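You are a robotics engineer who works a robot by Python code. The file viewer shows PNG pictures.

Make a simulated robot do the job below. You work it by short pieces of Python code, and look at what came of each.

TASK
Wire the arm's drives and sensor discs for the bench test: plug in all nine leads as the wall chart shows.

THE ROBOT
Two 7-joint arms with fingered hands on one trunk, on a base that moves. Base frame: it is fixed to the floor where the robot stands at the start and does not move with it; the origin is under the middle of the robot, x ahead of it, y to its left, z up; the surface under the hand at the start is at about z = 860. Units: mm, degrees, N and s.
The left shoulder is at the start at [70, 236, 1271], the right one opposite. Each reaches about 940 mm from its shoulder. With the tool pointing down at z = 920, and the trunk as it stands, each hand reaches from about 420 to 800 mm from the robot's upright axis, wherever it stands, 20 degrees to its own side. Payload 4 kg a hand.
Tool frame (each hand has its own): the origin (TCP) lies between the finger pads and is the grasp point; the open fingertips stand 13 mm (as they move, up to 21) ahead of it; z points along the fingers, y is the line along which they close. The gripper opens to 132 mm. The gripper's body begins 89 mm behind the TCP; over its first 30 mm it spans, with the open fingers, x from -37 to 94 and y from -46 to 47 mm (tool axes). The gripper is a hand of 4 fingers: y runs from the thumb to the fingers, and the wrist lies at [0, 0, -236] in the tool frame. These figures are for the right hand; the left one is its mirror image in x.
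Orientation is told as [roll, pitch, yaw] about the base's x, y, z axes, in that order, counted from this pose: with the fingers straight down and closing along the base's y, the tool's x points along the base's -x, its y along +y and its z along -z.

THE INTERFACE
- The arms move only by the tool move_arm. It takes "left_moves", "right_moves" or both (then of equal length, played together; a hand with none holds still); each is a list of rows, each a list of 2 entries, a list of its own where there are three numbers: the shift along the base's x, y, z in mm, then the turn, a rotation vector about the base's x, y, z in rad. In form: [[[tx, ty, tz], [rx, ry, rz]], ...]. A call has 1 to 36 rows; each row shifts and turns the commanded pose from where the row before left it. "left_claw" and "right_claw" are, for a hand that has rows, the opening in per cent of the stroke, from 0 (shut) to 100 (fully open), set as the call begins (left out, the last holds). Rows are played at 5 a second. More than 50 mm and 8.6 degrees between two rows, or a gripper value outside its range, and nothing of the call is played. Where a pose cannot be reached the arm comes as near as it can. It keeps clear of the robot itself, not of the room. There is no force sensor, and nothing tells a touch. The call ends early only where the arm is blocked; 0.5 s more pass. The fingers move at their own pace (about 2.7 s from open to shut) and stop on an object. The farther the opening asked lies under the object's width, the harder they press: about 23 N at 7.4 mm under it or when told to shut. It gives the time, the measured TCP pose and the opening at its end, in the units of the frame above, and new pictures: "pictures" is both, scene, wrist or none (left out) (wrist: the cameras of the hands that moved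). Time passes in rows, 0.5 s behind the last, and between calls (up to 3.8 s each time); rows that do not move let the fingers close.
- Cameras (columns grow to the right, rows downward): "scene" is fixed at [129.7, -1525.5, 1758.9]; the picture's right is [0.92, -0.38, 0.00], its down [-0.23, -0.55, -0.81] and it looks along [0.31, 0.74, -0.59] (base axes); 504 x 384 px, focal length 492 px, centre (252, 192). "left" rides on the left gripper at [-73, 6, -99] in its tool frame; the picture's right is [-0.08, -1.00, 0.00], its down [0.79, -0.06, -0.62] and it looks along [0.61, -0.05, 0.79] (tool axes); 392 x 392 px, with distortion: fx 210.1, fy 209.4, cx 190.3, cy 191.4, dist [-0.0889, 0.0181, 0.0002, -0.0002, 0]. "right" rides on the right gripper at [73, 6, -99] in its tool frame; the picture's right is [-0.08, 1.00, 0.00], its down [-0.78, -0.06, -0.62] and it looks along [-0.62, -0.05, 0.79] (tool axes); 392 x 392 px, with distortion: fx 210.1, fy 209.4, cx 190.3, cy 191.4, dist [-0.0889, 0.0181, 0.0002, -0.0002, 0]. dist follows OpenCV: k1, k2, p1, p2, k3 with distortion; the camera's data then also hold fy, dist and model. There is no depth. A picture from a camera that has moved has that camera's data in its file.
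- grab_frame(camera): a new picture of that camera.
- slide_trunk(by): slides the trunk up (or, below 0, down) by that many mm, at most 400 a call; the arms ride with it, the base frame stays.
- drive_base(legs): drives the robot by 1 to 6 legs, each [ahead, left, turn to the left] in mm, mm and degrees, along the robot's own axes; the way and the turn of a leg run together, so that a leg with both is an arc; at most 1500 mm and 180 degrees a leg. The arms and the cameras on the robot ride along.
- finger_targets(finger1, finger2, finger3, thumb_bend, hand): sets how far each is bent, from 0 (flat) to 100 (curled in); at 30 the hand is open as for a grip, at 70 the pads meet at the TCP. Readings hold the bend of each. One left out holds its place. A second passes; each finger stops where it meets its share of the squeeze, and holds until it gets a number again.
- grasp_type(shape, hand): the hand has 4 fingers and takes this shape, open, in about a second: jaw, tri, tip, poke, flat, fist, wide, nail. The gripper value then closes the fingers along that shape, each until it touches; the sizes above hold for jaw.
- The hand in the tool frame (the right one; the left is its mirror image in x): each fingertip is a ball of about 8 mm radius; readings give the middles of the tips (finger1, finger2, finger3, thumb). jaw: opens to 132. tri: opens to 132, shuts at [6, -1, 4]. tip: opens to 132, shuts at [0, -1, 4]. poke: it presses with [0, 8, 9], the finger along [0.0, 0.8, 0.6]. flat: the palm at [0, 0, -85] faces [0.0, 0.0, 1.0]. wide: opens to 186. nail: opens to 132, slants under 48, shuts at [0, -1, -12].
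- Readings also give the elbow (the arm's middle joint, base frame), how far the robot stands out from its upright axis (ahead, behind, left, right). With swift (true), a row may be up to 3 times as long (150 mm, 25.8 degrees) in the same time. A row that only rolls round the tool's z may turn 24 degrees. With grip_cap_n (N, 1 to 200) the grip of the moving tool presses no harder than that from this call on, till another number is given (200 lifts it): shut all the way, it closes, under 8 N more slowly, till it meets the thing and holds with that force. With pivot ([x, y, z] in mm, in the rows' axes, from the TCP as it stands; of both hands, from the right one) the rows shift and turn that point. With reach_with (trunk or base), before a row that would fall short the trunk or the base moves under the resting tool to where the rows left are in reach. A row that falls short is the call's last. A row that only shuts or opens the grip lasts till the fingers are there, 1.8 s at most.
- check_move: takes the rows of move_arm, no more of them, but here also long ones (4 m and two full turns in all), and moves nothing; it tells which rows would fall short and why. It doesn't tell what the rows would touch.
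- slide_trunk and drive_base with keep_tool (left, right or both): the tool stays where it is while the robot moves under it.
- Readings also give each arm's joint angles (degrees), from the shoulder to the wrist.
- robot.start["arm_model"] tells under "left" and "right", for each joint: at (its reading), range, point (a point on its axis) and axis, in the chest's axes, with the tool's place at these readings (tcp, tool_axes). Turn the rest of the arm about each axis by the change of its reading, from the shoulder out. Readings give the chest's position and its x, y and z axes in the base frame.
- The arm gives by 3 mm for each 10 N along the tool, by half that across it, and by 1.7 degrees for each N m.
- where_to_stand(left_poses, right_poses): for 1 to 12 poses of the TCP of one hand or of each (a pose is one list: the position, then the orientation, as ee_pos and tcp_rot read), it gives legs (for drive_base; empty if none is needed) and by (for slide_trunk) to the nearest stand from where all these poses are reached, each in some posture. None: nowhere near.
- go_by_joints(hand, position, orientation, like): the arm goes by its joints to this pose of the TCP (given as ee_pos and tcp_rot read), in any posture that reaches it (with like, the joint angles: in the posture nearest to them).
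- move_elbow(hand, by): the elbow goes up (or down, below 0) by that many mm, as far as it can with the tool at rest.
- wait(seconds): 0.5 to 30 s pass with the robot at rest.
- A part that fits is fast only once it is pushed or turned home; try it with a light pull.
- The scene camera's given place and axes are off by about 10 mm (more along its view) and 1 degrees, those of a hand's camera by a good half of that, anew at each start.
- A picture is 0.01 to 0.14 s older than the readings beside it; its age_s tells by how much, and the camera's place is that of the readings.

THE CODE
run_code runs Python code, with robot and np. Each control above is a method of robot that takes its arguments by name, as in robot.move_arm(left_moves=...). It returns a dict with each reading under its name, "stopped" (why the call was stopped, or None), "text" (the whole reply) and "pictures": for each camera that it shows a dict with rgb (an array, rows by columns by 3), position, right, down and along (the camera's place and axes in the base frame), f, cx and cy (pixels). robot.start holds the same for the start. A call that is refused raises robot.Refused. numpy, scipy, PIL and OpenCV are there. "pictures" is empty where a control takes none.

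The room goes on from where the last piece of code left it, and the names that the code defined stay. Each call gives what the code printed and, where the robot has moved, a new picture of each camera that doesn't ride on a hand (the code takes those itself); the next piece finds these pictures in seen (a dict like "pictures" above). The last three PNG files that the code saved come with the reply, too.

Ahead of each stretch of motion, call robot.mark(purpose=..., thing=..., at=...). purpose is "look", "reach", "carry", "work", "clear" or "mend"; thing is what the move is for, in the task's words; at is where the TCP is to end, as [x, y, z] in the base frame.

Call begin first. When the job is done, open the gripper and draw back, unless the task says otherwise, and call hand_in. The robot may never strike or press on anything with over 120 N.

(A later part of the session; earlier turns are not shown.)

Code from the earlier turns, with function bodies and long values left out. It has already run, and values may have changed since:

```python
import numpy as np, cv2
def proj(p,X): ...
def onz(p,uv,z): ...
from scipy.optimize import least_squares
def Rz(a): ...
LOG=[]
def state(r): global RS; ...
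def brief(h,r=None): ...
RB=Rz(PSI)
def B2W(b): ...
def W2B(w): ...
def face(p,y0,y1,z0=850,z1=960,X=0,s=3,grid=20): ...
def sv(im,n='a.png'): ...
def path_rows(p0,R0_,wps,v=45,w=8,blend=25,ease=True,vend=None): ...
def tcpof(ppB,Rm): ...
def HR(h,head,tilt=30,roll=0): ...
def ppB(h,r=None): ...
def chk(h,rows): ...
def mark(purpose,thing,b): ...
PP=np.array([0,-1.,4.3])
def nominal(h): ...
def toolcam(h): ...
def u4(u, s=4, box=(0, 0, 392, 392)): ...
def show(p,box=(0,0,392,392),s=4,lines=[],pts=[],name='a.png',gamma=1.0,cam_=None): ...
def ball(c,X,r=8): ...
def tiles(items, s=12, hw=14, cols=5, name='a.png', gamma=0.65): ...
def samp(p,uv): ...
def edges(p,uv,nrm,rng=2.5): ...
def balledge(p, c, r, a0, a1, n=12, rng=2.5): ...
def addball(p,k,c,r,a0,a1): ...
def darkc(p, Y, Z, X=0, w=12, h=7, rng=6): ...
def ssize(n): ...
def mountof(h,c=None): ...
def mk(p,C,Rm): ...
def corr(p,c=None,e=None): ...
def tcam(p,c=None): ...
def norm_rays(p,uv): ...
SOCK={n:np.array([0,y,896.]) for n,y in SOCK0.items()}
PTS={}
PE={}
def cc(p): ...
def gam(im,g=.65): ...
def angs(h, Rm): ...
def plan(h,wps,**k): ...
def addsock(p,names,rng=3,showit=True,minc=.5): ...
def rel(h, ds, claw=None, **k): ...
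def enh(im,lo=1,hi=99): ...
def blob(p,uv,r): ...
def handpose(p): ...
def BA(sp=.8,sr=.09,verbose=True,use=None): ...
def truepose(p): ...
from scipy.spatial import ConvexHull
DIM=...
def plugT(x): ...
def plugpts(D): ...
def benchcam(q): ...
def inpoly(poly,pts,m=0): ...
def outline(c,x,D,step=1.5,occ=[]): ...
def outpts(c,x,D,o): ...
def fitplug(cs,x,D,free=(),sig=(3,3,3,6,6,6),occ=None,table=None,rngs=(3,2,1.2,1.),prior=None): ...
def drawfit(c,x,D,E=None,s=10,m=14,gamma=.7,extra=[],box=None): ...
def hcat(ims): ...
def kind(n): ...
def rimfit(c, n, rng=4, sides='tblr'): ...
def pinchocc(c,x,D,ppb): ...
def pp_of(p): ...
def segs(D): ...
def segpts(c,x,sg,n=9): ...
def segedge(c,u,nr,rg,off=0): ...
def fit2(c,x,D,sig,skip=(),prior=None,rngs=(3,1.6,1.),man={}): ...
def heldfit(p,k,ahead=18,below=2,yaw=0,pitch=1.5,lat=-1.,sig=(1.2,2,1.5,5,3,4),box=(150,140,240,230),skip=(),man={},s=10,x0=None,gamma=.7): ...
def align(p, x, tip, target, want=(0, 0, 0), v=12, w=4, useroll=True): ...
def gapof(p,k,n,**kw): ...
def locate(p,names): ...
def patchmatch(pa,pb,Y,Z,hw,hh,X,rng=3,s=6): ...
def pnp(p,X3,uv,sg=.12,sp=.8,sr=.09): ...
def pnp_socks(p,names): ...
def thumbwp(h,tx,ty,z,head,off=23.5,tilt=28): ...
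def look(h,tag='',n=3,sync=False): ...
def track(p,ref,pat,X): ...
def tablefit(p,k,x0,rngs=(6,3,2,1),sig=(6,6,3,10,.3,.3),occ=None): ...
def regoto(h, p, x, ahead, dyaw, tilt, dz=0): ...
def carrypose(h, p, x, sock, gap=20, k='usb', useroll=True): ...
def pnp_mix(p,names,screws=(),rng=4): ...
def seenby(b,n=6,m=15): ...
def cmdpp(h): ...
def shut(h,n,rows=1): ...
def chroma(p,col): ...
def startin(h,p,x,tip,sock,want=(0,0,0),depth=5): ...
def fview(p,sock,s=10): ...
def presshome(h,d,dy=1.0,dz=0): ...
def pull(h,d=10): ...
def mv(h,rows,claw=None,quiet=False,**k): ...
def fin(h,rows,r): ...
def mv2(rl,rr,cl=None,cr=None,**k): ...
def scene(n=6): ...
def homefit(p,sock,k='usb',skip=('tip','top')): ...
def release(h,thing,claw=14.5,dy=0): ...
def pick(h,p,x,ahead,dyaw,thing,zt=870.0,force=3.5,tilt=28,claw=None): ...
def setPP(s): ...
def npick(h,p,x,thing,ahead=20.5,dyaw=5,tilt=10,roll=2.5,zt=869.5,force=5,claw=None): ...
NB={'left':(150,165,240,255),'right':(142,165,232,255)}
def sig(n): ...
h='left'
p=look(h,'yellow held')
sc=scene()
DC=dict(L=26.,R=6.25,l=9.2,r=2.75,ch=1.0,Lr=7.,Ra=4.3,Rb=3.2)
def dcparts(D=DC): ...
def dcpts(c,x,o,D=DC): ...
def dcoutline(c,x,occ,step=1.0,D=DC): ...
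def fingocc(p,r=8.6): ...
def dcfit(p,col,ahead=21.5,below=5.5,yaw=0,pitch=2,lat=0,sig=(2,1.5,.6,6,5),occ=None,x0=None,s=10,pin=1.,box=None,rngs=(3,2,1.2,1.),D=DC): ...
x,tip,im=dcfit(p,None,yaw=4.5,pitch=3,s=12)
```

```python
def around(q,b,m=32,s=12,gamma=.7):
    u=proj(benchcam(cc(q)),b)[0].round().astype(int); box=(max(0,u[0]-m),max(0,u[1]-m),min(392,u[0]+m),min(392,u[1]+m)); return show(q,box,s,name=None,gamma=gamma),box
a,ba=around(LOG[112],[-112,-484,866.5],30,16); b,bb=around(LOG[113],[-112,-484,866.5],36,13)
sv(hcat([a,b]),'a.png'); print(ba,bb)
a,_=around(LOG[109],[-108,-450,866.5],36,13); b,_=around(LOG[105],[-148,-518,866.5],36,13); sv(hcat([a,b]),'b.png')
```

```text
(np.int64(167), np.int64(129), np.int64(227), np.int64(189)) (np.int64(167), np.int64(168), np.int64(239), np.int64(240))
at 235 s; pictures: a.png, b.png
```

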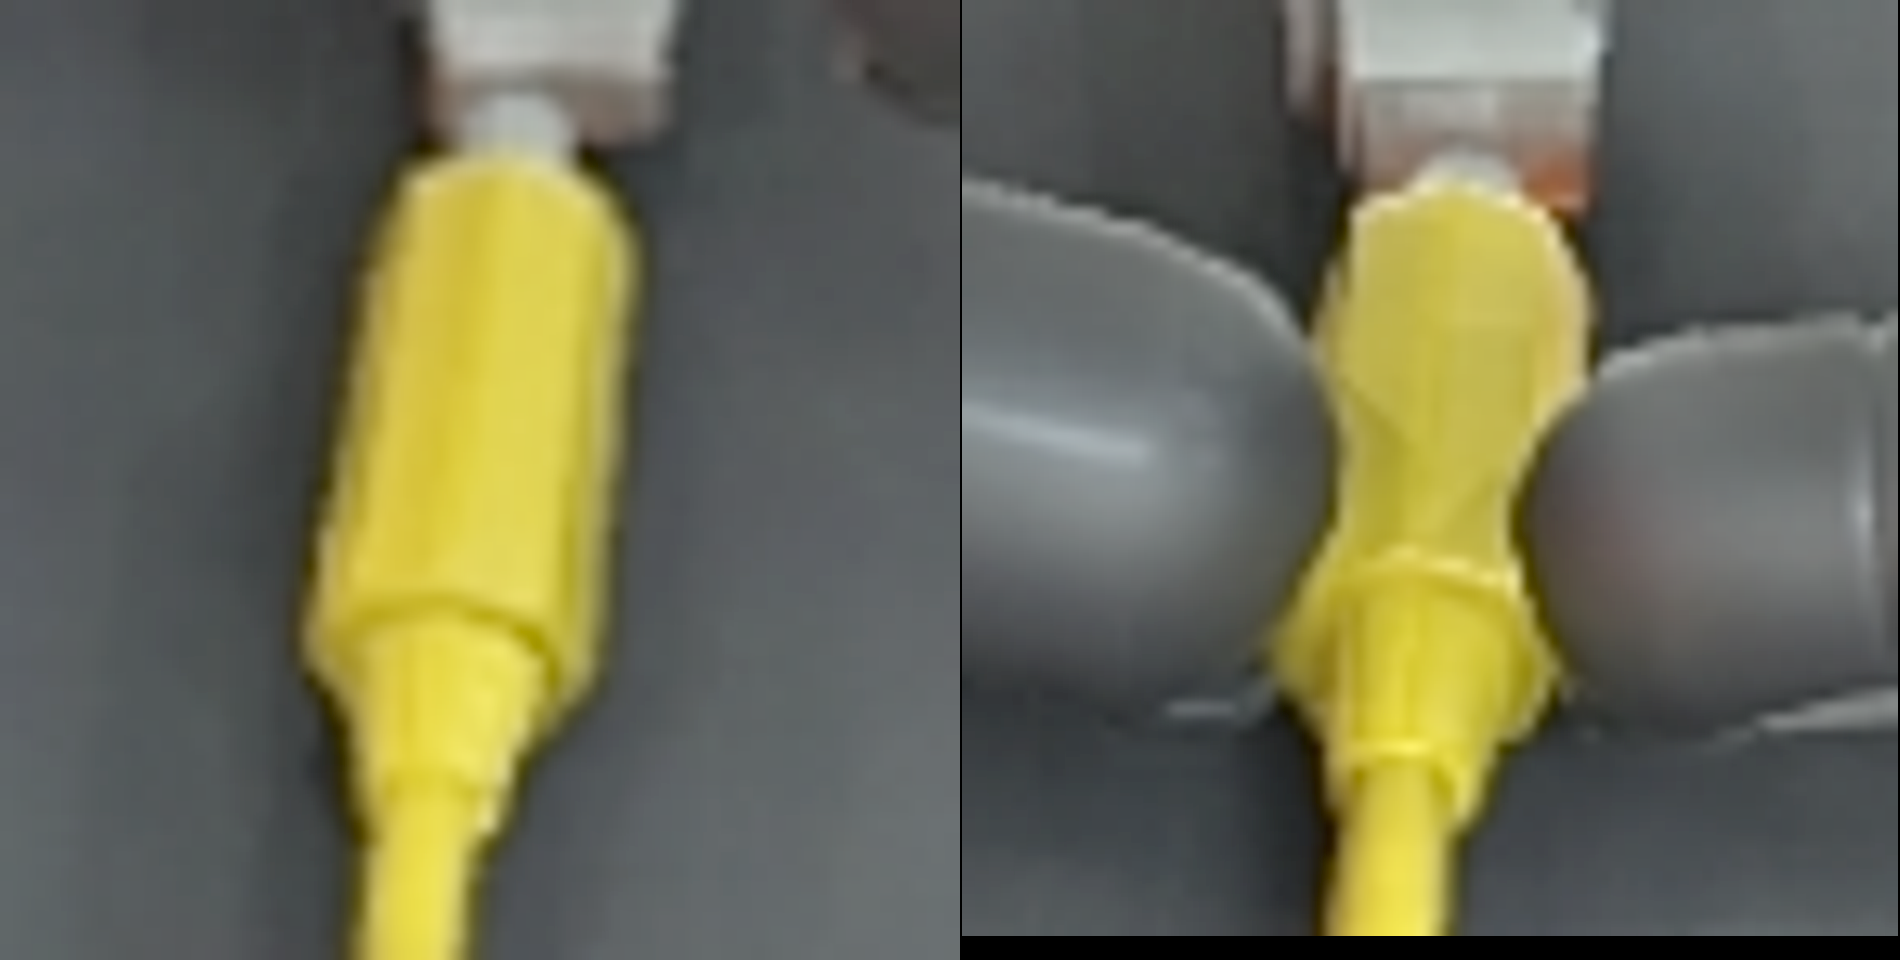

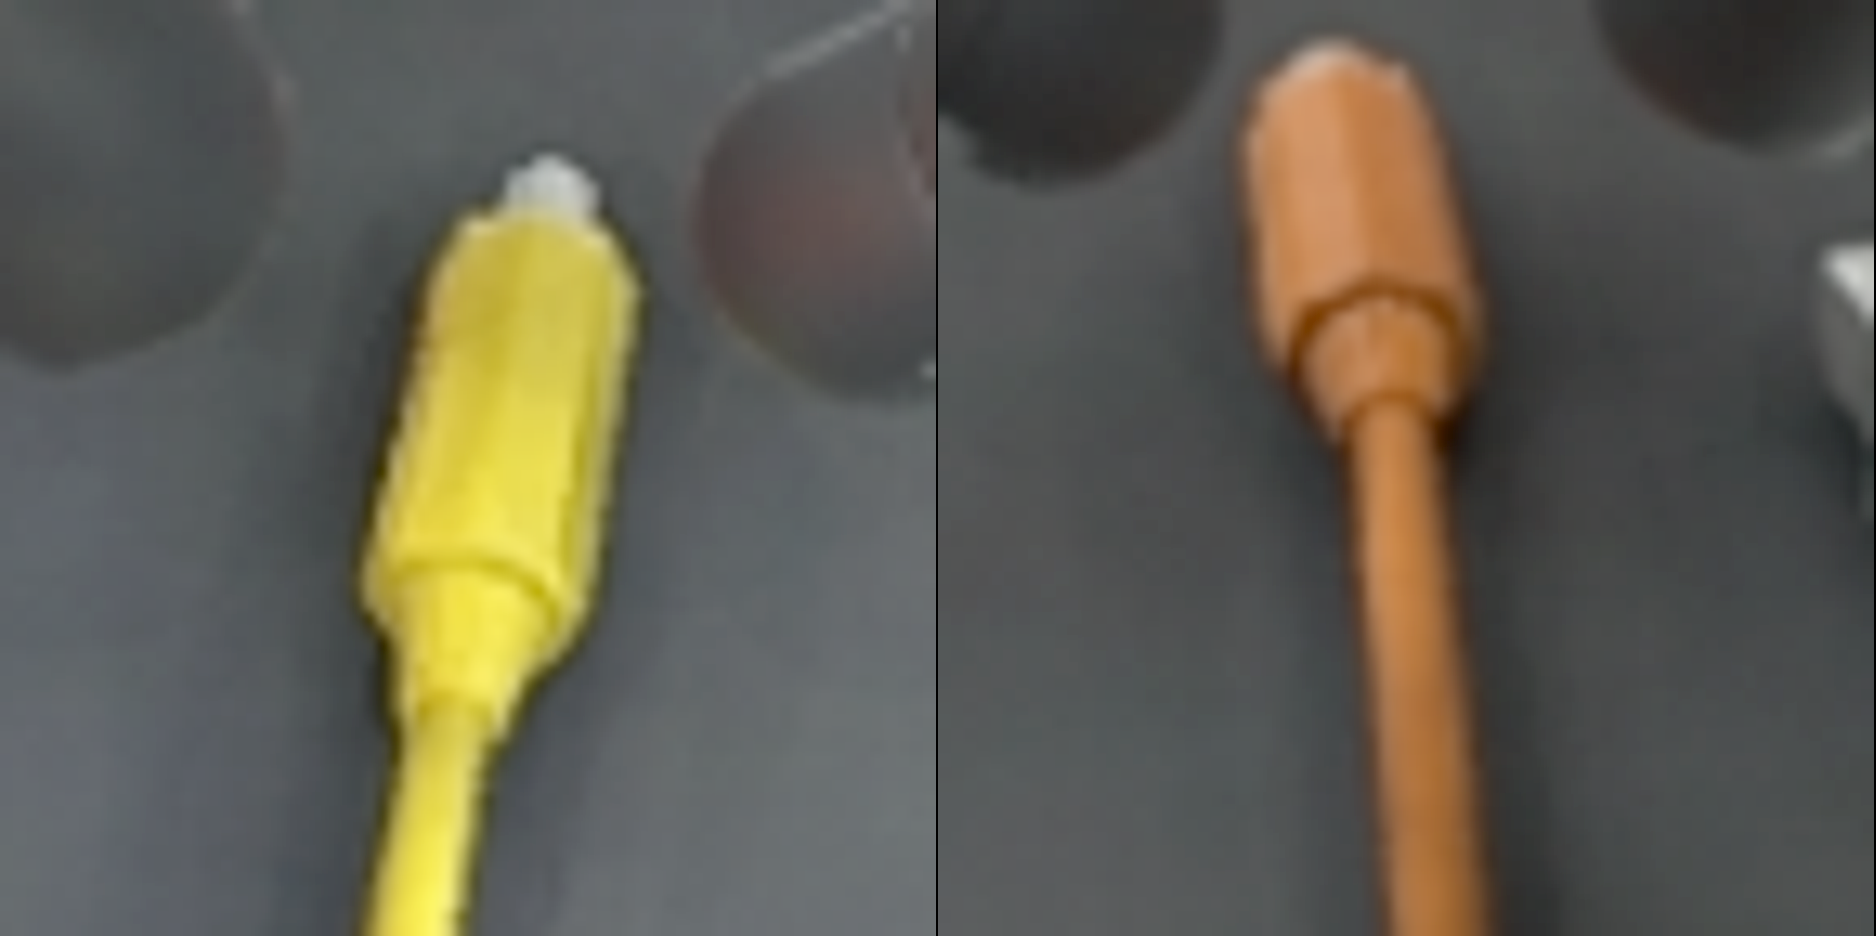

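```python
DC=dict(L=26.,R=6.55,c=1.,l=9.2,r=2.75,ch=1.0,Lr=7.,Ra=4.6,Rb=3.3)
def dcparts(D=None):
    D=D or DC
    def ring(x,R,n=8): a=np.linspace(0,2*np.pi,n,endpoint=False); return np.c_[np.full(n,x),R*np.sin(a),R*np.cos(a)]
    return [np.r_[ring(0,D['R']),ring(-D['L']+D['c'],D['R']),ring(-D['L'],D['R']-D['c'])],np.r_[ring(0,D['r'],24),ring(D['l']-D['ch'],D['r'],24),ring(D['l'],D['r']-D['ch']*.7,24)],np.r_[ring(-D['L'],D['Ra']),ring(-D['L']-D['Lr'],D['Rb'])]]
def dcpts(c,x,o,D=None):
    t,Rm=plugT(x); P_=dcparts(D)
    return proj(c,t+np.array([P_[int(k)][int(a)]*(1-s)+P_[int(k)][int(b)]*s for k,a,b,s,_,_ in o])@Rm.T)
def dcoutline(c,x,occ,step=1.0,D=None):
    D=D or DC; t,Rm=plugT(x); UV=[proj(c,t+P_@Rm.T) for P_ in dcparts(D)]; H=[ConvexHull(u).vertices for u in UV]; out=[]
    for k in range(3):
        u=UV[k]; hv=H[k]; cen=u[hv].mean(0); acc=0
        for a,b in zip(hv,np.roll(hv,-1)):
            d=u[b]-u[a]; Ln=np.linalg.norm(d)
            if Ln<1e-3: continue
            n=np.array([d[1],-d[0]])/Ln; n*=np.sign(n@(u[a]-cen))
            while acc<Ln: out.append([k,a,b,acc/Ln,n[0],n[1]]); acc+=step
            acc-=Ln
    out=np.array(out); uv=dcpts(c,x,out,D); keep=np.ones(len(out),bool)
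    for k in (1,2): keep&=~((out[:,0]==k)&inpoly(UV[0][H[0]],uv,1.2))
    keep&=~((out[:,0]==0)&inpoly(UV[2][H[2]],uv,.8))
    e=-D['L']-D['Lr']; cab=proj(c,t+np.array([[e+1,2.3,0],[e+1,-2.3,0],[e-25,-4,-3],[e-25,4,-3]])@plugT(np.r_[x[:5],0])[1].T); keep&=~inpoly(cab,uv,.4)
    for o in occ: keep&=~inpoly(o,uv,.5)
    return out[keep]
def fingocc(p):
    tp,Rt=truepose(p); c=cc(p); o=[]; rs=np.random.RandomState(0).randn(300,3); rs/=np.linalg.norm(rs,axis=1)[:,None]
    for k,s,r,dy in ((1,1,8.3,0),(3,-1,9.3,.7)):
        a=p['tips'][k]+[0,dy,0]; u=proj(c,tp+np.r_[a+rs*r,a+[0,25*s,0]+rs*r]@Rt.T); o.append(u[ConvexHull(u).vertices])
    return o
def dcsolve(c,x,prior,occ,free=(),pin=1.,rngs=(3,2,1.2,1.),D=None,man=()):
    D=dict(D or DC); x=np.array(x,float); d0=np.array([D[k] for k in free])
    for rg in rngs:
        o=dcoutline(c,x,occ,D=D); uv,g,t=edges(c,dcpts(c,x,o,D),o[:,4:6],rg)
        w=np.clip(g/12,0,1)*(abs(t)<rg-.05)*np.where(o[:,0]==1,pin,1)
        def res(v):
            D2=dict(D); D2.update(zip(free,v[6:])); t_,Rm=plugT(np.r_[v[:5],0])
            m=[(proj(c,t_+Rm@np.array(f(D2),float))[0]-u)/.35 for f,u in man]
            return np.r_[prior(v[:6]),(v[6:]-d0)/1.,((dcpts(c,v[:6],o,D2)-uv)*o[:,4:6]).sum(1)*w/.7,np.ravel(m)]
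        sol=least_squares(res,np.r_[x,[D[k] for k in free]],loss='cauchy',f_scale=1.5); x=sol.x[:6]; D.update(zip(free,sol.x[6:]))
    return x,D,np.sqrt(np.diag(np.linalg.inv(sol.jac.T@sol.jac))),(o,uv,w)
def dcdraw(c,x,D,E,box,s,occ=[]):
    o,uv,w=E; im=show(c,box,s,lines=[np.r_[a,a[:1]] for a in occ],name=None,gamma=.7); G=lambda uv:np.c_[(box[2]-uv[:,0]-.5)*s-.5,(box[3]-uv[:,1]-.5)*s-.5]
    t,Rm=plugT(x); P_=dcparts(D)
    for rr in (P_[0][16:24],P_[2][8:16]): cv2.polylines(im,[(G(proj(c,t+rr[[6,7,0,1,2]]@Rm.T))*16).round().astype(np.int32)],False,(0,0,255),1,cv2.LINE_AA,4)
    for a in G(dcpts(c,x,o,D)): cv2.circle(im,(int(a[0]*16),int(a[1]*16)),24,(0,255,255),-1,cv2.LINE_AA,4)
    for a,w_ in zip(G(uv),w):
        if w_>.3: cv2.circle(im,(int(a[0]*16),int(a[1]*16)),18,(255,0,0),-1,cv2.LINE_AA,4)
    return im
ims=[]
for i,x0,ctr in ((112,[-112.6,-496,866.5,-92,0,0],[-112,-484,866.5]),(109,[-109,-465,866.5,-97,0,0],[-108,-450,866.5])):
    q=LOG[i]; c=benchcam(cc(q)); _,box=around(q,ctr,32)
    if i==112: u=u4((505,165),16,ba)
    else: u=u4((545,212),13,around(q,ctr,36)[1])
    f=W2B(onz(cc(q),u,873)).ravel(); x0=np.array(x0,float); x0[:2]=f[:2]
    x,D_,sd,E=dcsolve(c,x0,lambda v:(v-x0)/[5,5,.05,8,.3,15],[],free=('L','R','l','Lr','Ra','Rb'),rngs=(4,3,2,1.2,1))
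    print(i,x.round(2),{k:round(v,2) for k,v in D_.items()},sd.round(2)); ims.append(dcdraw(c,x,D_,E,box,14))
sv(hcat(ims),'a.png')
```

```text
112 [-112.41 -498.    866.5   -92.39   -0.01   -1.9 ] {'L': np.float64(26.08), 'R': np.float64(6.03), 'c': 1.0, 'l': np.float64(8.5), 'r': 2.75, 'ch': 1.0, 'Lr': np.float64(6.76), 'Ra': np.float64(4.15), 'Rb': np.float64(2.65)} [0.1  0.25 0.05 0.32 0.3  4.77 0.45 0.09 0.41 0.82 0.7  0.39]
109 [-111.55 -464.68  866.5   -94.49   -0.01   -2.93] {'L': np.float64(25.72), 'R': np.float64(6.07), 'c': 1.0, 'l': np.float64(8.8), 'r': 2.75, 'ch': 1.0, 'Lr': np.float64(6.88), 'Ra': np.float64(4.12), 'Rb': np.float64(2.63)} [0.1  0.29 0.05 0.33 0.3  4.51 0.5  0.1  0.44 1.   0.73 0.36]
at 235 s; pictures: a.png
```

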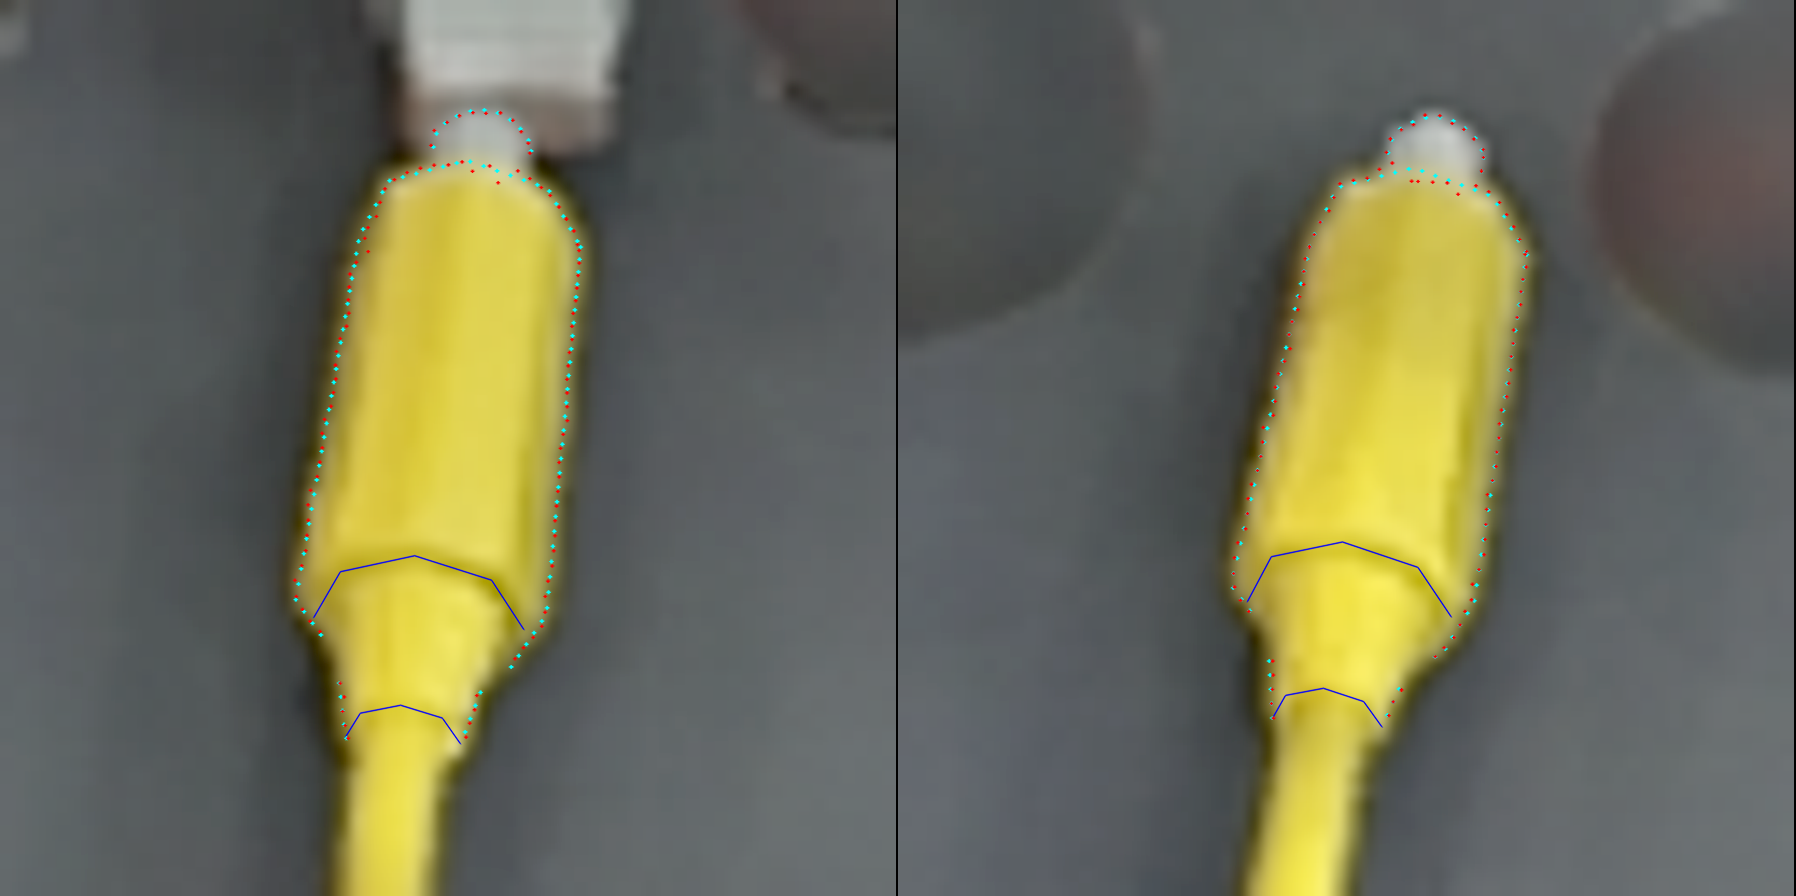

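```python
DC.update(L=26.,R=6.05,l=8.7,Lr=6.8,Ra=4.15,Rb=2.65); DIM['dc']['l']=8.7
def dcfit(p,ahead=21.5,below=5.3,yaw=0,pitch=2,lat=0,sig=(2,1.5,.6,6,5,8),occ=None,x0=None,s=12,pin=1.,box=None,rngs=(3,2,1.2,1.),rear=None):
    c=benchcam(cc(p)); pb=pp_of(p); hd=angs(p['hand'],truepose(p)[1])[0]; occ=fingocc(p) if occ is None else occ; box=box or NB[p['hand']]
    if x0 is None:
        R_=plugT([0,0,0,hd+yaw,pitch,0])[1]; x0=np.r_[pb+R_@[ahead,lat,-below],hd+yaw,pitch,0]
    x0=np.array(x0,float); t0,R0_=plugT(x0); arm=(R0_.T@(t0-pb))[0]
    def prior(v):
        t,Rm=plugT(v); return np.r_[R0_.T@((t-Rm[:,0]*arm)-(t0-R0_[:,0]*arm)),v[3:]-x0[3:]]/np.array(sig)
    man=[] if rear is None else [(lambda D:[-D['L'],0,D['R']-D['c']],u4(rear,s,box))]
    x,D_,sd,E=dcsolve(c,x0,prior,occ,pin=pin,rngs=rngs,man=man); im=dcdraw(c,x,DC,E,box,s,occ)
    x[5]=0; t,Rm=plugT(x); tip=t+Rm[:,0]*DC['l']
    print(' plug',x[:5].round(2),'sd',sd[:5].round(2),'| ahead,lat,up',(Rm.T@(t-pb)).round(2),'yaw',round(x[3]-hd,1),'tip',tip.round(2))
    return x,tip,im
x1,t1,i1=dcfit(LOG[113],yaw=4.5,pitch=0,below=4.6,s=10)
x,tip,i2=dcfit(p,yaw=4.5,pitch=3,below=5,s=10)
sv(hcat([i1,i2]),'a.png'); print(pp_of(LOG[113]),angs('left',truepose(LOG[113])[1]))
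```

```text
plug [-113.44 -497.55  865.86  -94.23   -0.47] sd [0.1  0.56 0.37 0.3  0.69] | ahead,lat,up [21.44  0.48 -4.5 ] yaw 2.7 tip [-114.08 -506.22  865.78]
 plug [-112.68 -496.64  873.04  -95.42    4.21] sd [0.09 0.52 0.34 0.28 0.71] | ahead,lat,up [21.28  0.73 -5.07] yaw 1.5 tip [-113.5  -505.28  873.68]
[-112.3334356  -476.16659858  870.52916708] [-96.96845117  10.05920977  -2.63239353]
at 235 s; pictures: a.png
```

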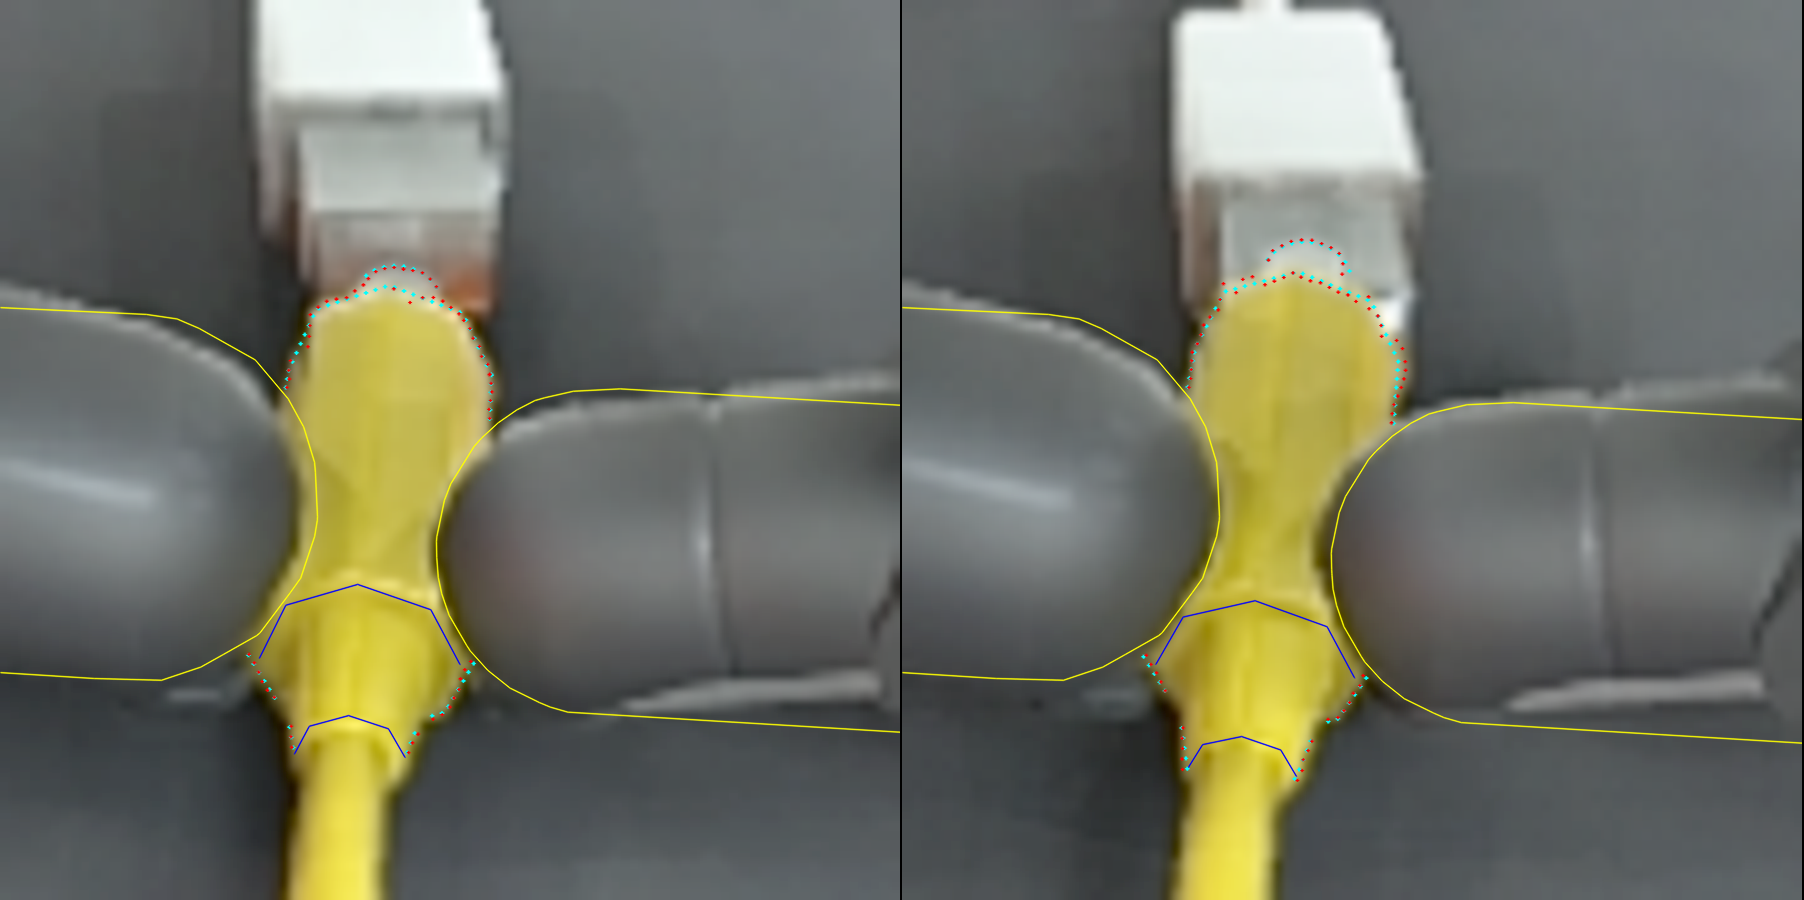

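```python
def carrypose(h,p,x,sock,gap=20,k='usb',want=(0,0,0),useroll=True):
    tp,Rt=truepose(p); t,Rp=plugT(x); tip=t+Rp[:,0]*DIM[k]['l']; Rw=plugT([0,0,0,want[0],want[1],want[2] if useroll else x[5]])[1]
    dR=RB@Rw@Rp.T@RB.T; tp2=B2W(SOCK[sock]-[gap,0,0])+dR@(tp-B2W(tip)); R2=dR@Rt
    return W2B(tp2+R2@PP),R2
g,R2=carrypose(h,p,x,'WR_P',20,'dc',want=(-3,2,0)); print(g,angs(h,R2))
rows=plan(h,[([-111,-466,893],HR(h,-96,10,-2.5)),([-88,-410,907],HR(h,-48,9,-2.5)),(g,R2)],v=30,w=7,blend=20)
chk(h,rows)
```

```text
[ -52.90450767 -391.2491964   904.21144315] [-4.41405979  7.93065093 -2.50484079]
15 every row is in reach
left fingertips at the last pose, as now bent (base frame): [[673.0, -486.0, 905.0], [710.0, -398.0, 904.0], [717.0, -494.0, 913.0], [713.0, -375.0, 905.0]]
at 235 s; pictures: scene
```

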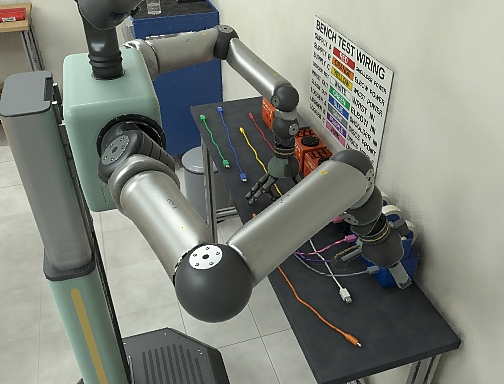

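```python
mark('carry','yellow lead to WRIST POWER',g)
mv(h,rows)
p=look(h,'yellow R at WR_P')
show(p,(0,0,392,392),3,name='a.png',gamma=.8)
x,tip,im=dcfit(p,yaw=1.5,pitch=2,below=4.9,ahead=21.2,lat=.6,s=10); sv(hcat([im,fview(p,'WR_P')]),'b.png')
```

```text
left t 238.1 w 103.0 [1.0, 74.0, 0.0, 90.0] cmd [ -52.9 -391.2  904.2] read [ -53.  -393.3  904.1] q [88.0, 37.0, -99.0, 101.0, -74.0, -9.0, 59.0]
  pic 118 pp [ -52.72 -392.35  903.77] ang [-4.54  7.78 -2.43]
 plug [ -31.68 -392.94  900.32   -3.52    3.01] sd [0.56 0.08 0.39 0.26 0.77] | ahead,lat,up [20.83  0.7  -4.55] yaw 1.0 tip [ -23.   -393.48  900.78]
at 238 s; pictures: scene, a.png, b.png
```

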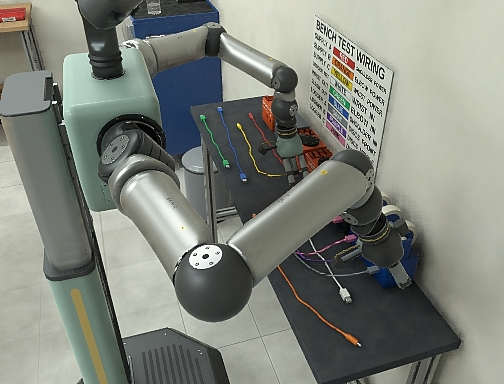

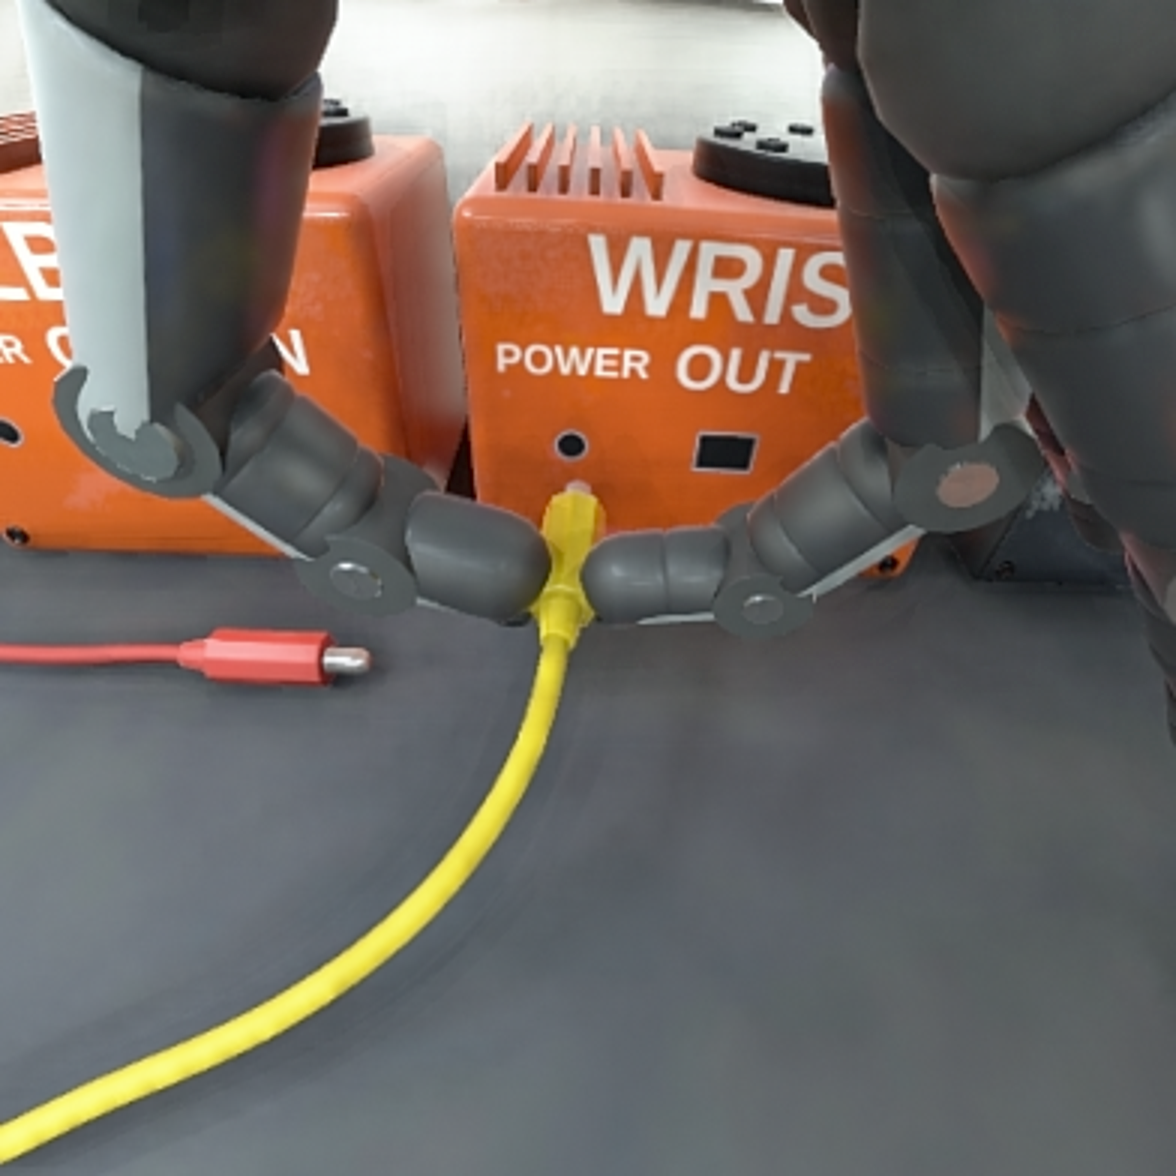

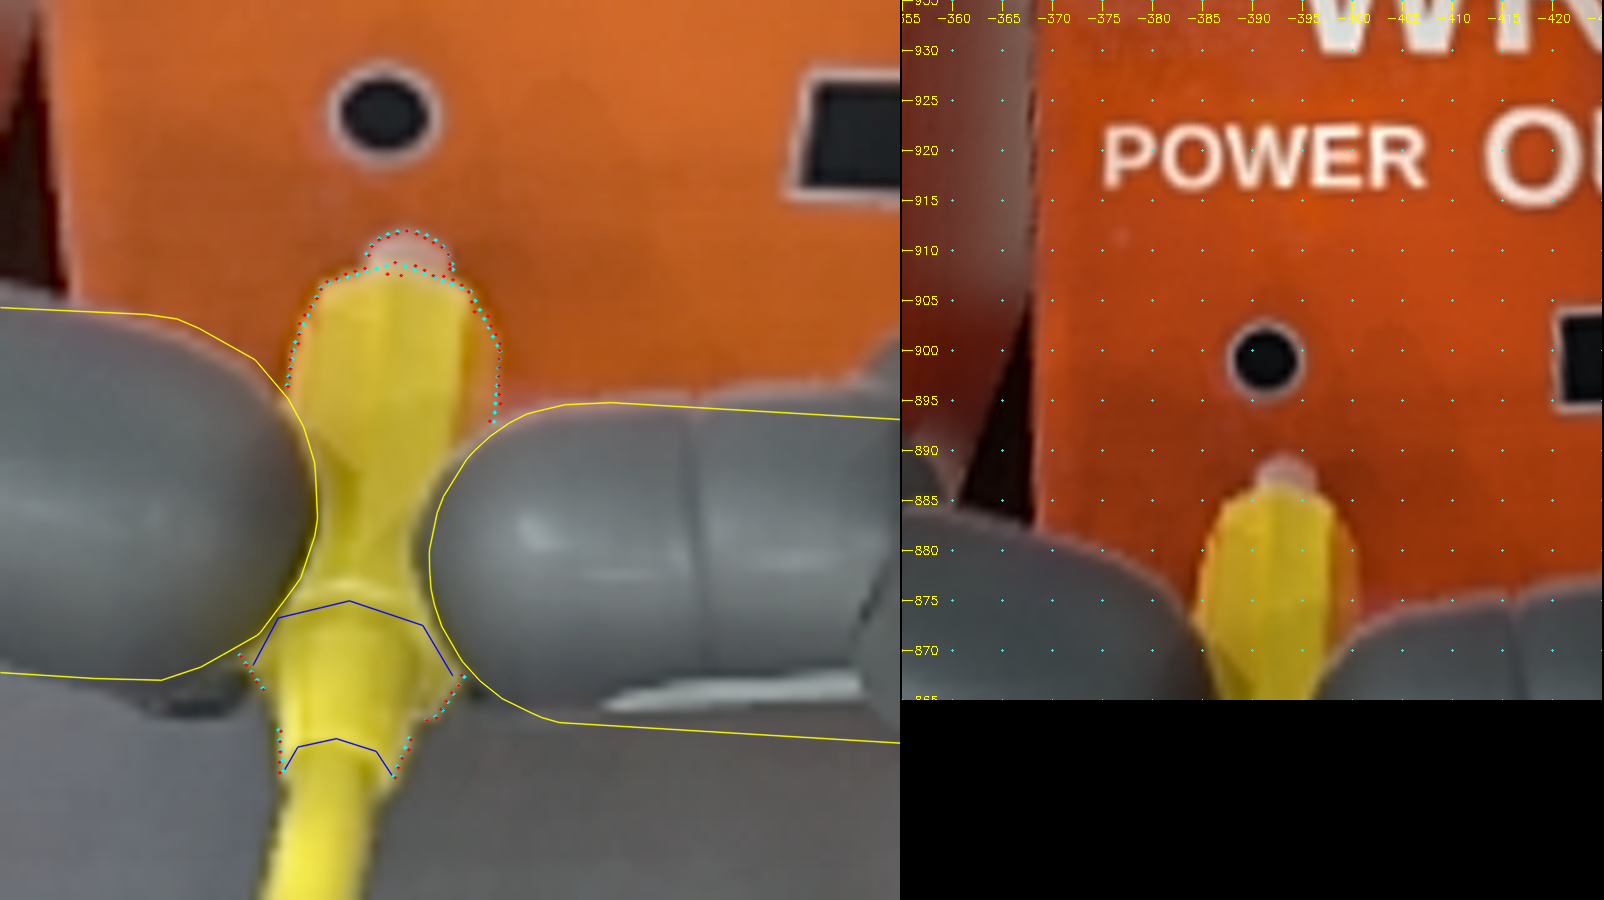

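```python
nm,uv=pnp_mix(p,['WR_P','WR_OUT','EL_P']); print(PE[p['i']].round(2))
x,tip,im=dcfit(p,yaw=1.,pitch=3,below=4.7,ahead=21,lat=.6,s=10)
sv(face(cc(p),-540,-240,855,960,X=-2.8,s=6,grid=10),'a.png')
print(seenby(SOCK['WR_P'],8))
```

```text
pnp {'WR_P': [-0.04, 0.07], 'WR_OUT': [0.01, -0.03]} sd [0.52 0.16 0.32] pp [ -52.22 -393.1   904.61]
[ 0.44 -0.79  0.85  0.01 -0.01 -0.01]
 plug [ -31.24 -393.71  901.17   -3.53    3.03] sd [0.5  0.08 0.35 0.26 0.69] | ahead,lat,up [20.77  0.69 -4.55] yaw 1.0 tip [ -22.57 -394.24  901.63]
[(149, 118, 'left', [201.0, 243.0]), (187, 76, 'right', [182.0, 230.0]), (188, 77, 'right', [142.0, 247.0]), (189, 78, 'right', [143.0, 246.0]), (190, 79, 'right', [140.0, 242.0]), (213, 74, 'right', [185.0, 221.0]), (215, 80, 'right', [131.0, 244.0]), (223, 97, 'right', [127.0, 253.0])]
at 238 s; pictures: a.png
```

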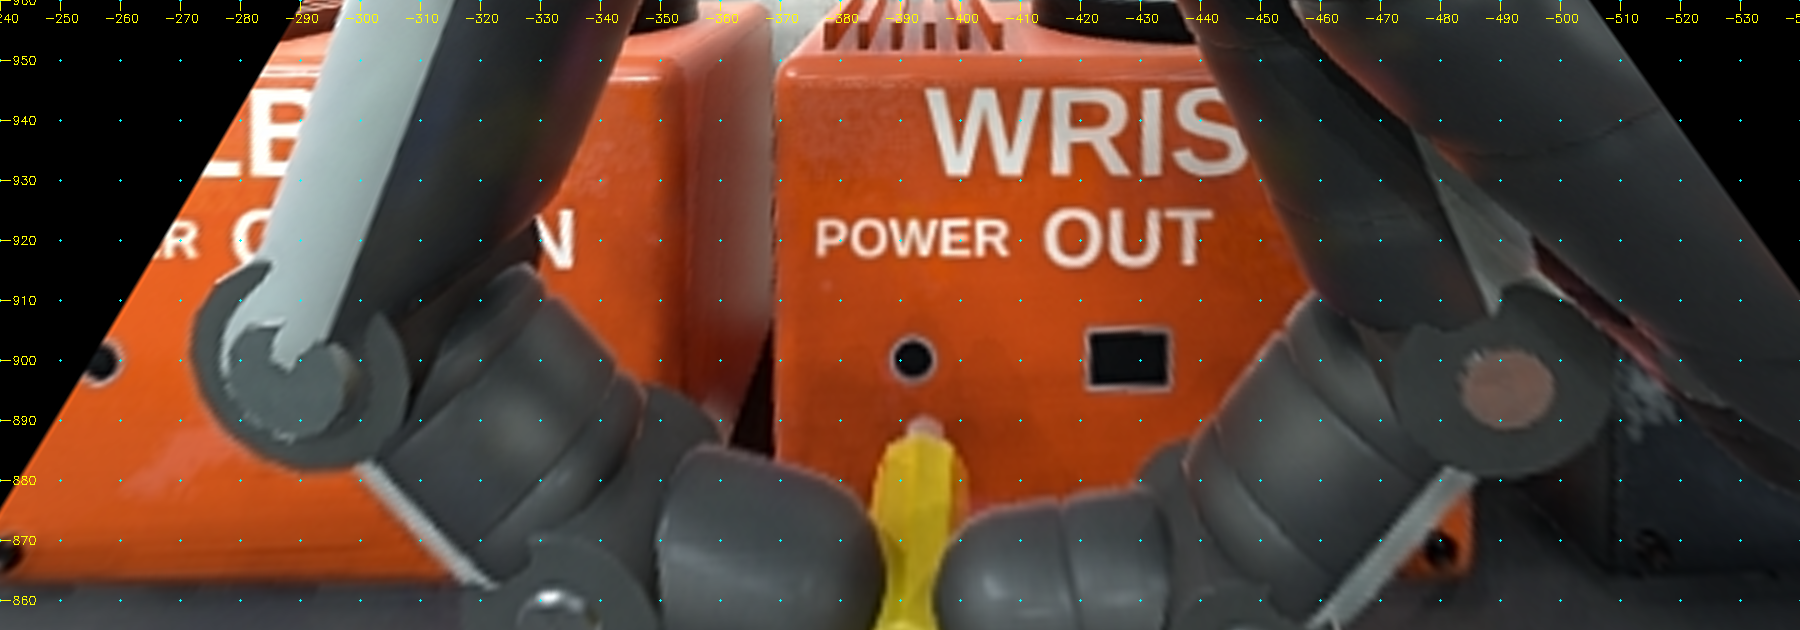

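```python
uE=proj(benchcam(cc(p)),[-2.8,-256.5,899.7])[0]
r=pnp(p,[SOCK['WR_P'],SOCK['WR_OUT'],SOCK['EL_P']],uv+[uE],sg=.22); print(r,PE[p['i']].round(2))
x,tip,im=dcfit(p,yaw=1.,pitch=3,below=4.7,ahead=21,lat=.6,s=10)
pref=p
mark('work','yellow lead into WRIST POWER',SOCK['WR_P']+[-21,1,4])
startin(h,p,x,tip,'WR_P',want=(-3,2.5,0),depth=4)
p=look(h,'yellow started')
patW=[(-392,919.5,17,5),(-428,920,15,6),(-410,938,15,8),(-428,900,9,7),(-436,938,11,8)]
track(p,pref,patW,-2.7)
x,tip,im=dcfit(p,yaw=1.,pitch=3,below=4.7,ahead=21,lat=.6,s=10,pin=0); sv(hcat([im,fview(p,'WR_P')]),'b.png')
show(p,(0,0,392,392),3,name='a.png',gamma=.8)
```

```text
(np.float64(0.04233970213146081), array([0.22166014, 0.13762109, 0.16463965])) [ 0.44 -0.77  0.89  0.05 -0.01 -0.03]
 plug [ -31.24 -393.69  901.22   -3.54    3.01] sd [0.5  0.08 0.35 0.26 0.7 ] | ahead,lat,up [20.77  0.69 -4.54] yaw 1.0 tip [ -22.57 -394.23  901.68]
 tip shift [15.8   2.13 -1.49] turn [0.03 0.51 0.54]
left t 240.1 w 103.0 [1.0, 74.0, 0.0, 90.0] cmd [ -29.1 -389.4  903. ] read [ -30.2 -390.8  902.1] q [88.0, 36.0, -99.0, 95.0, -74.0, -8.0, 56.0]
  pic 119 pp [ -30.75 -390.98  902.68] ang [-4.    7.31 -2.66]
  tracked 3 rms 0.03 pp [ -30.4  -391.82  902.99]
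 plug [  -9.24 -391.79  900.14   -2.06    5.07] sd [0.49 0.09 0.33 0.28 1.04] | ahead,lat,up [20.81  0.79 -4.71] yaw 2.0 tip [  -0.58 -392.1   900.91]
at 240 s; pictures: scene, b.png, a.png
```

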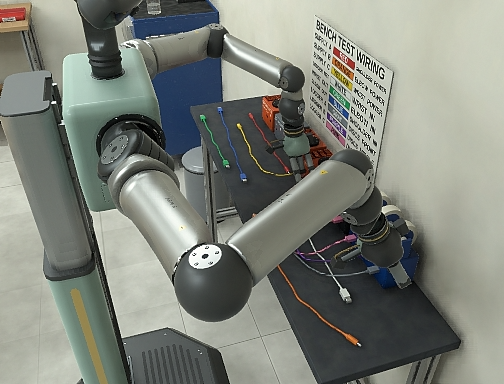

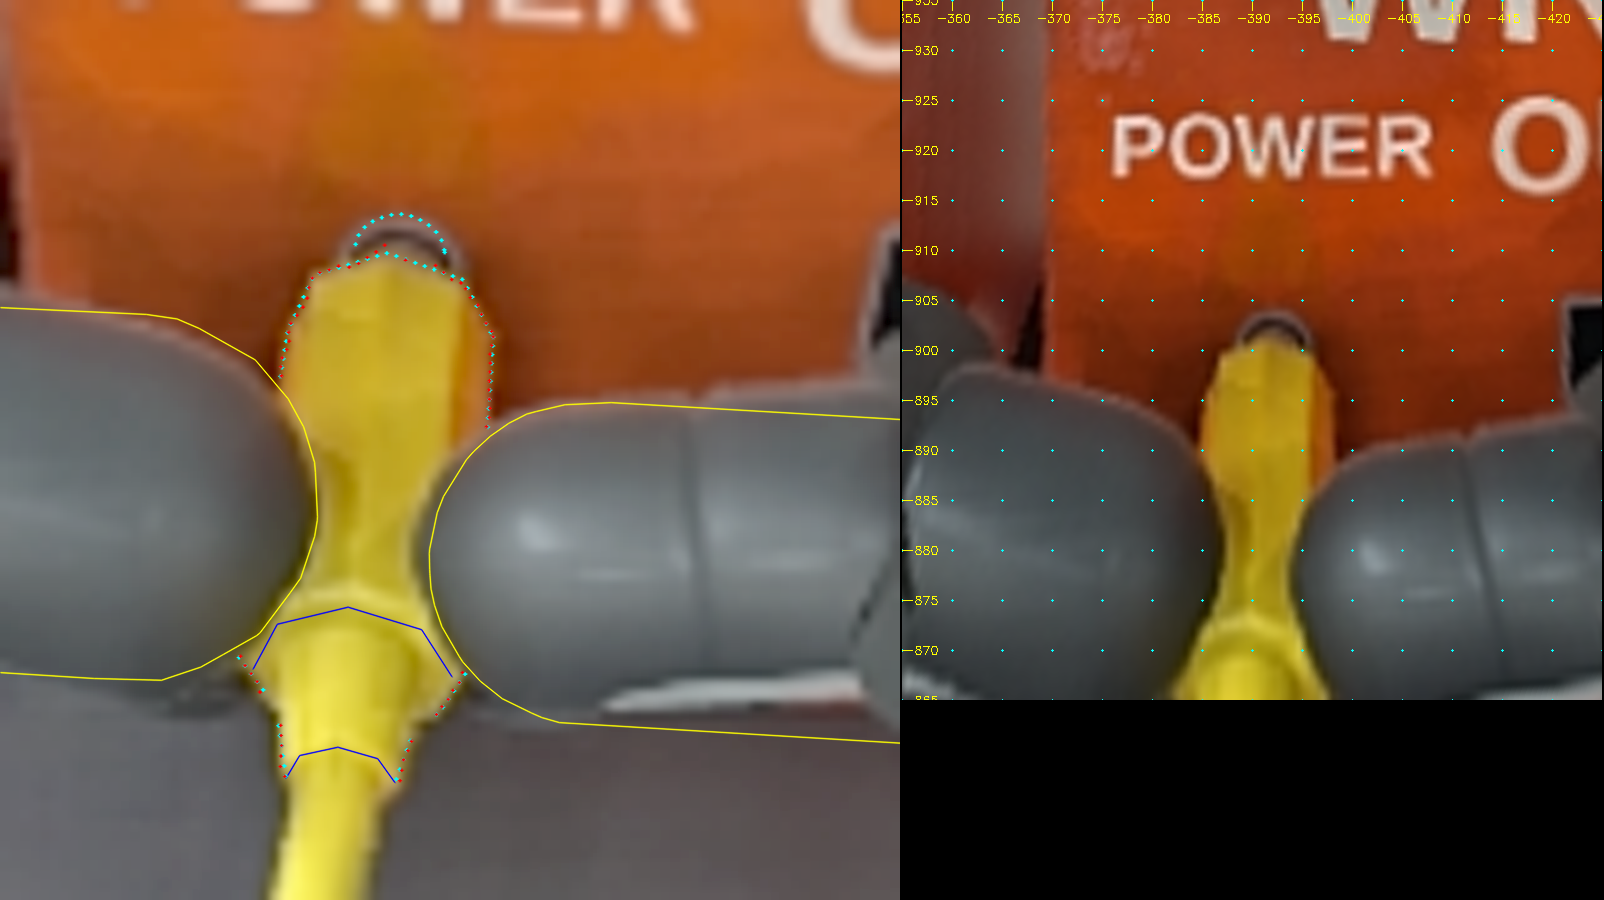

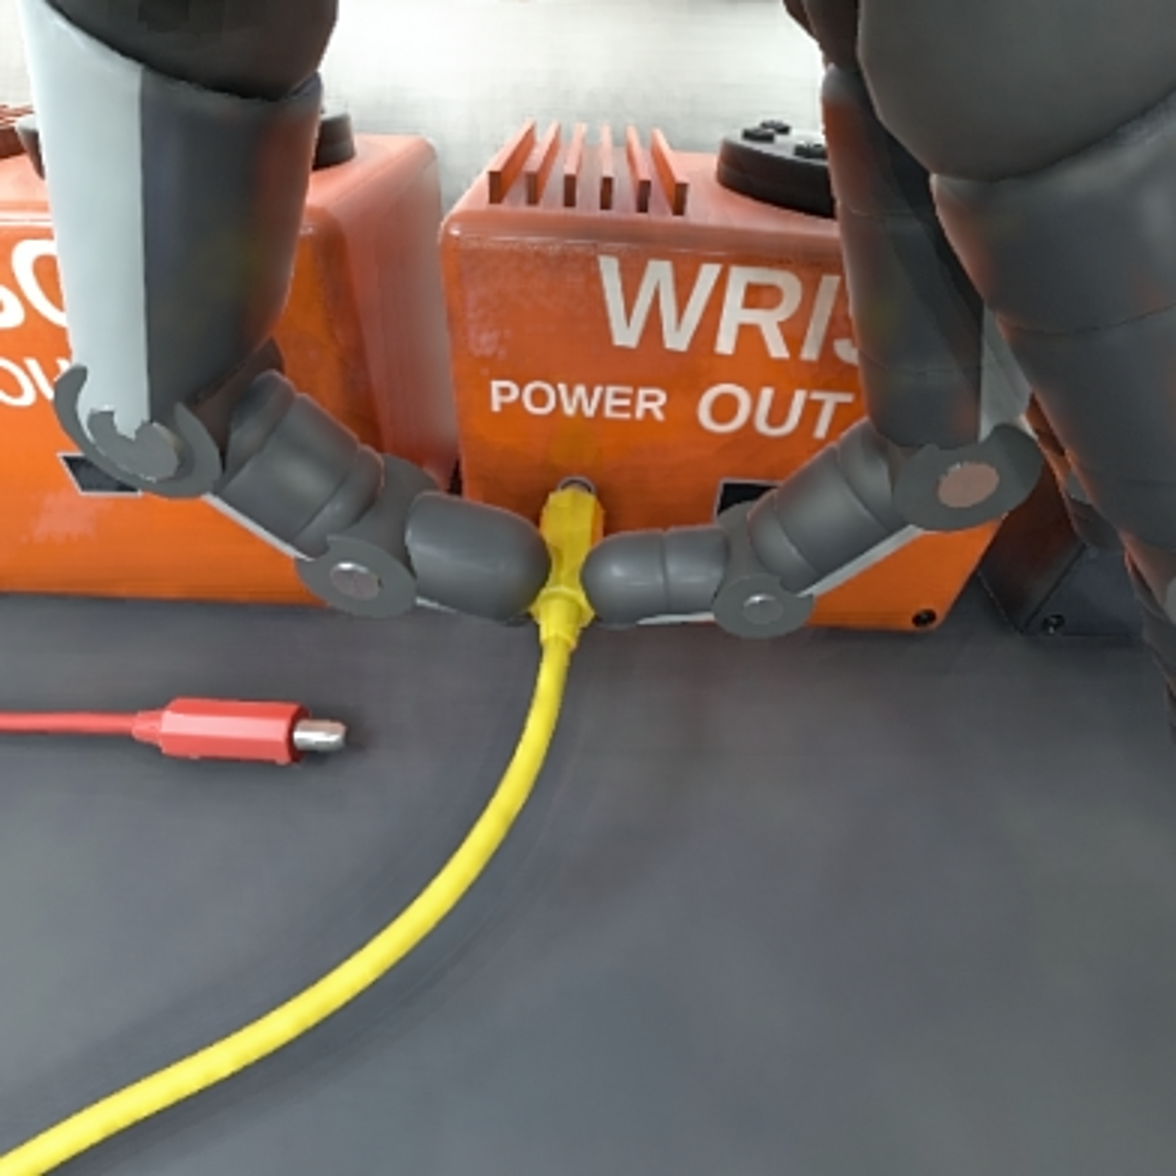

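```python
rel(h,[(2.2,-.2,.6,0,0,-.7)]*3+[(1.5,0,.5),(1.5,0,-1),(1.2,0,.5),(1,0,0),(0,0,0)])
p=look(h,'yellow pressed')
track(p,pref,patW,-2.7)
x,tip,im=dcfit(p,yaw=4.,pitch=2,below=4.7,ahead=21,lat=.6,s=10,pin=0); sv(hcat([im,fview(p,'WR_P')]),'b.png')
```

```text
left t 241.7 w 103.0 [1.0, 74.0, 0.0, 90.0] cmd [ -17.2 -389.9  904.8] read [ -25.6 -390.6  904.1] q [88.0, 35.0, -99.0, 93.0, -74.0, -6.0, 52.0]
  pic 120 pp [ -25.02 -390.93  903.9 ] ang [-5.78  7.09 -2.5 ]
  tracked 3 rms 0.05 pp [ -23.98 -391.48  904.27]
 plug [  -3.66 -391.84  900.43   -3.02    2.66] sd [0.5  0.09 0.34 0.27 0.96] | ahead,lat,up [20.11  0.71 -4.78] yaw 2.8 tip [   5.01 -392.3   900.83]
at 242 s; pictures: scene, b.png
```

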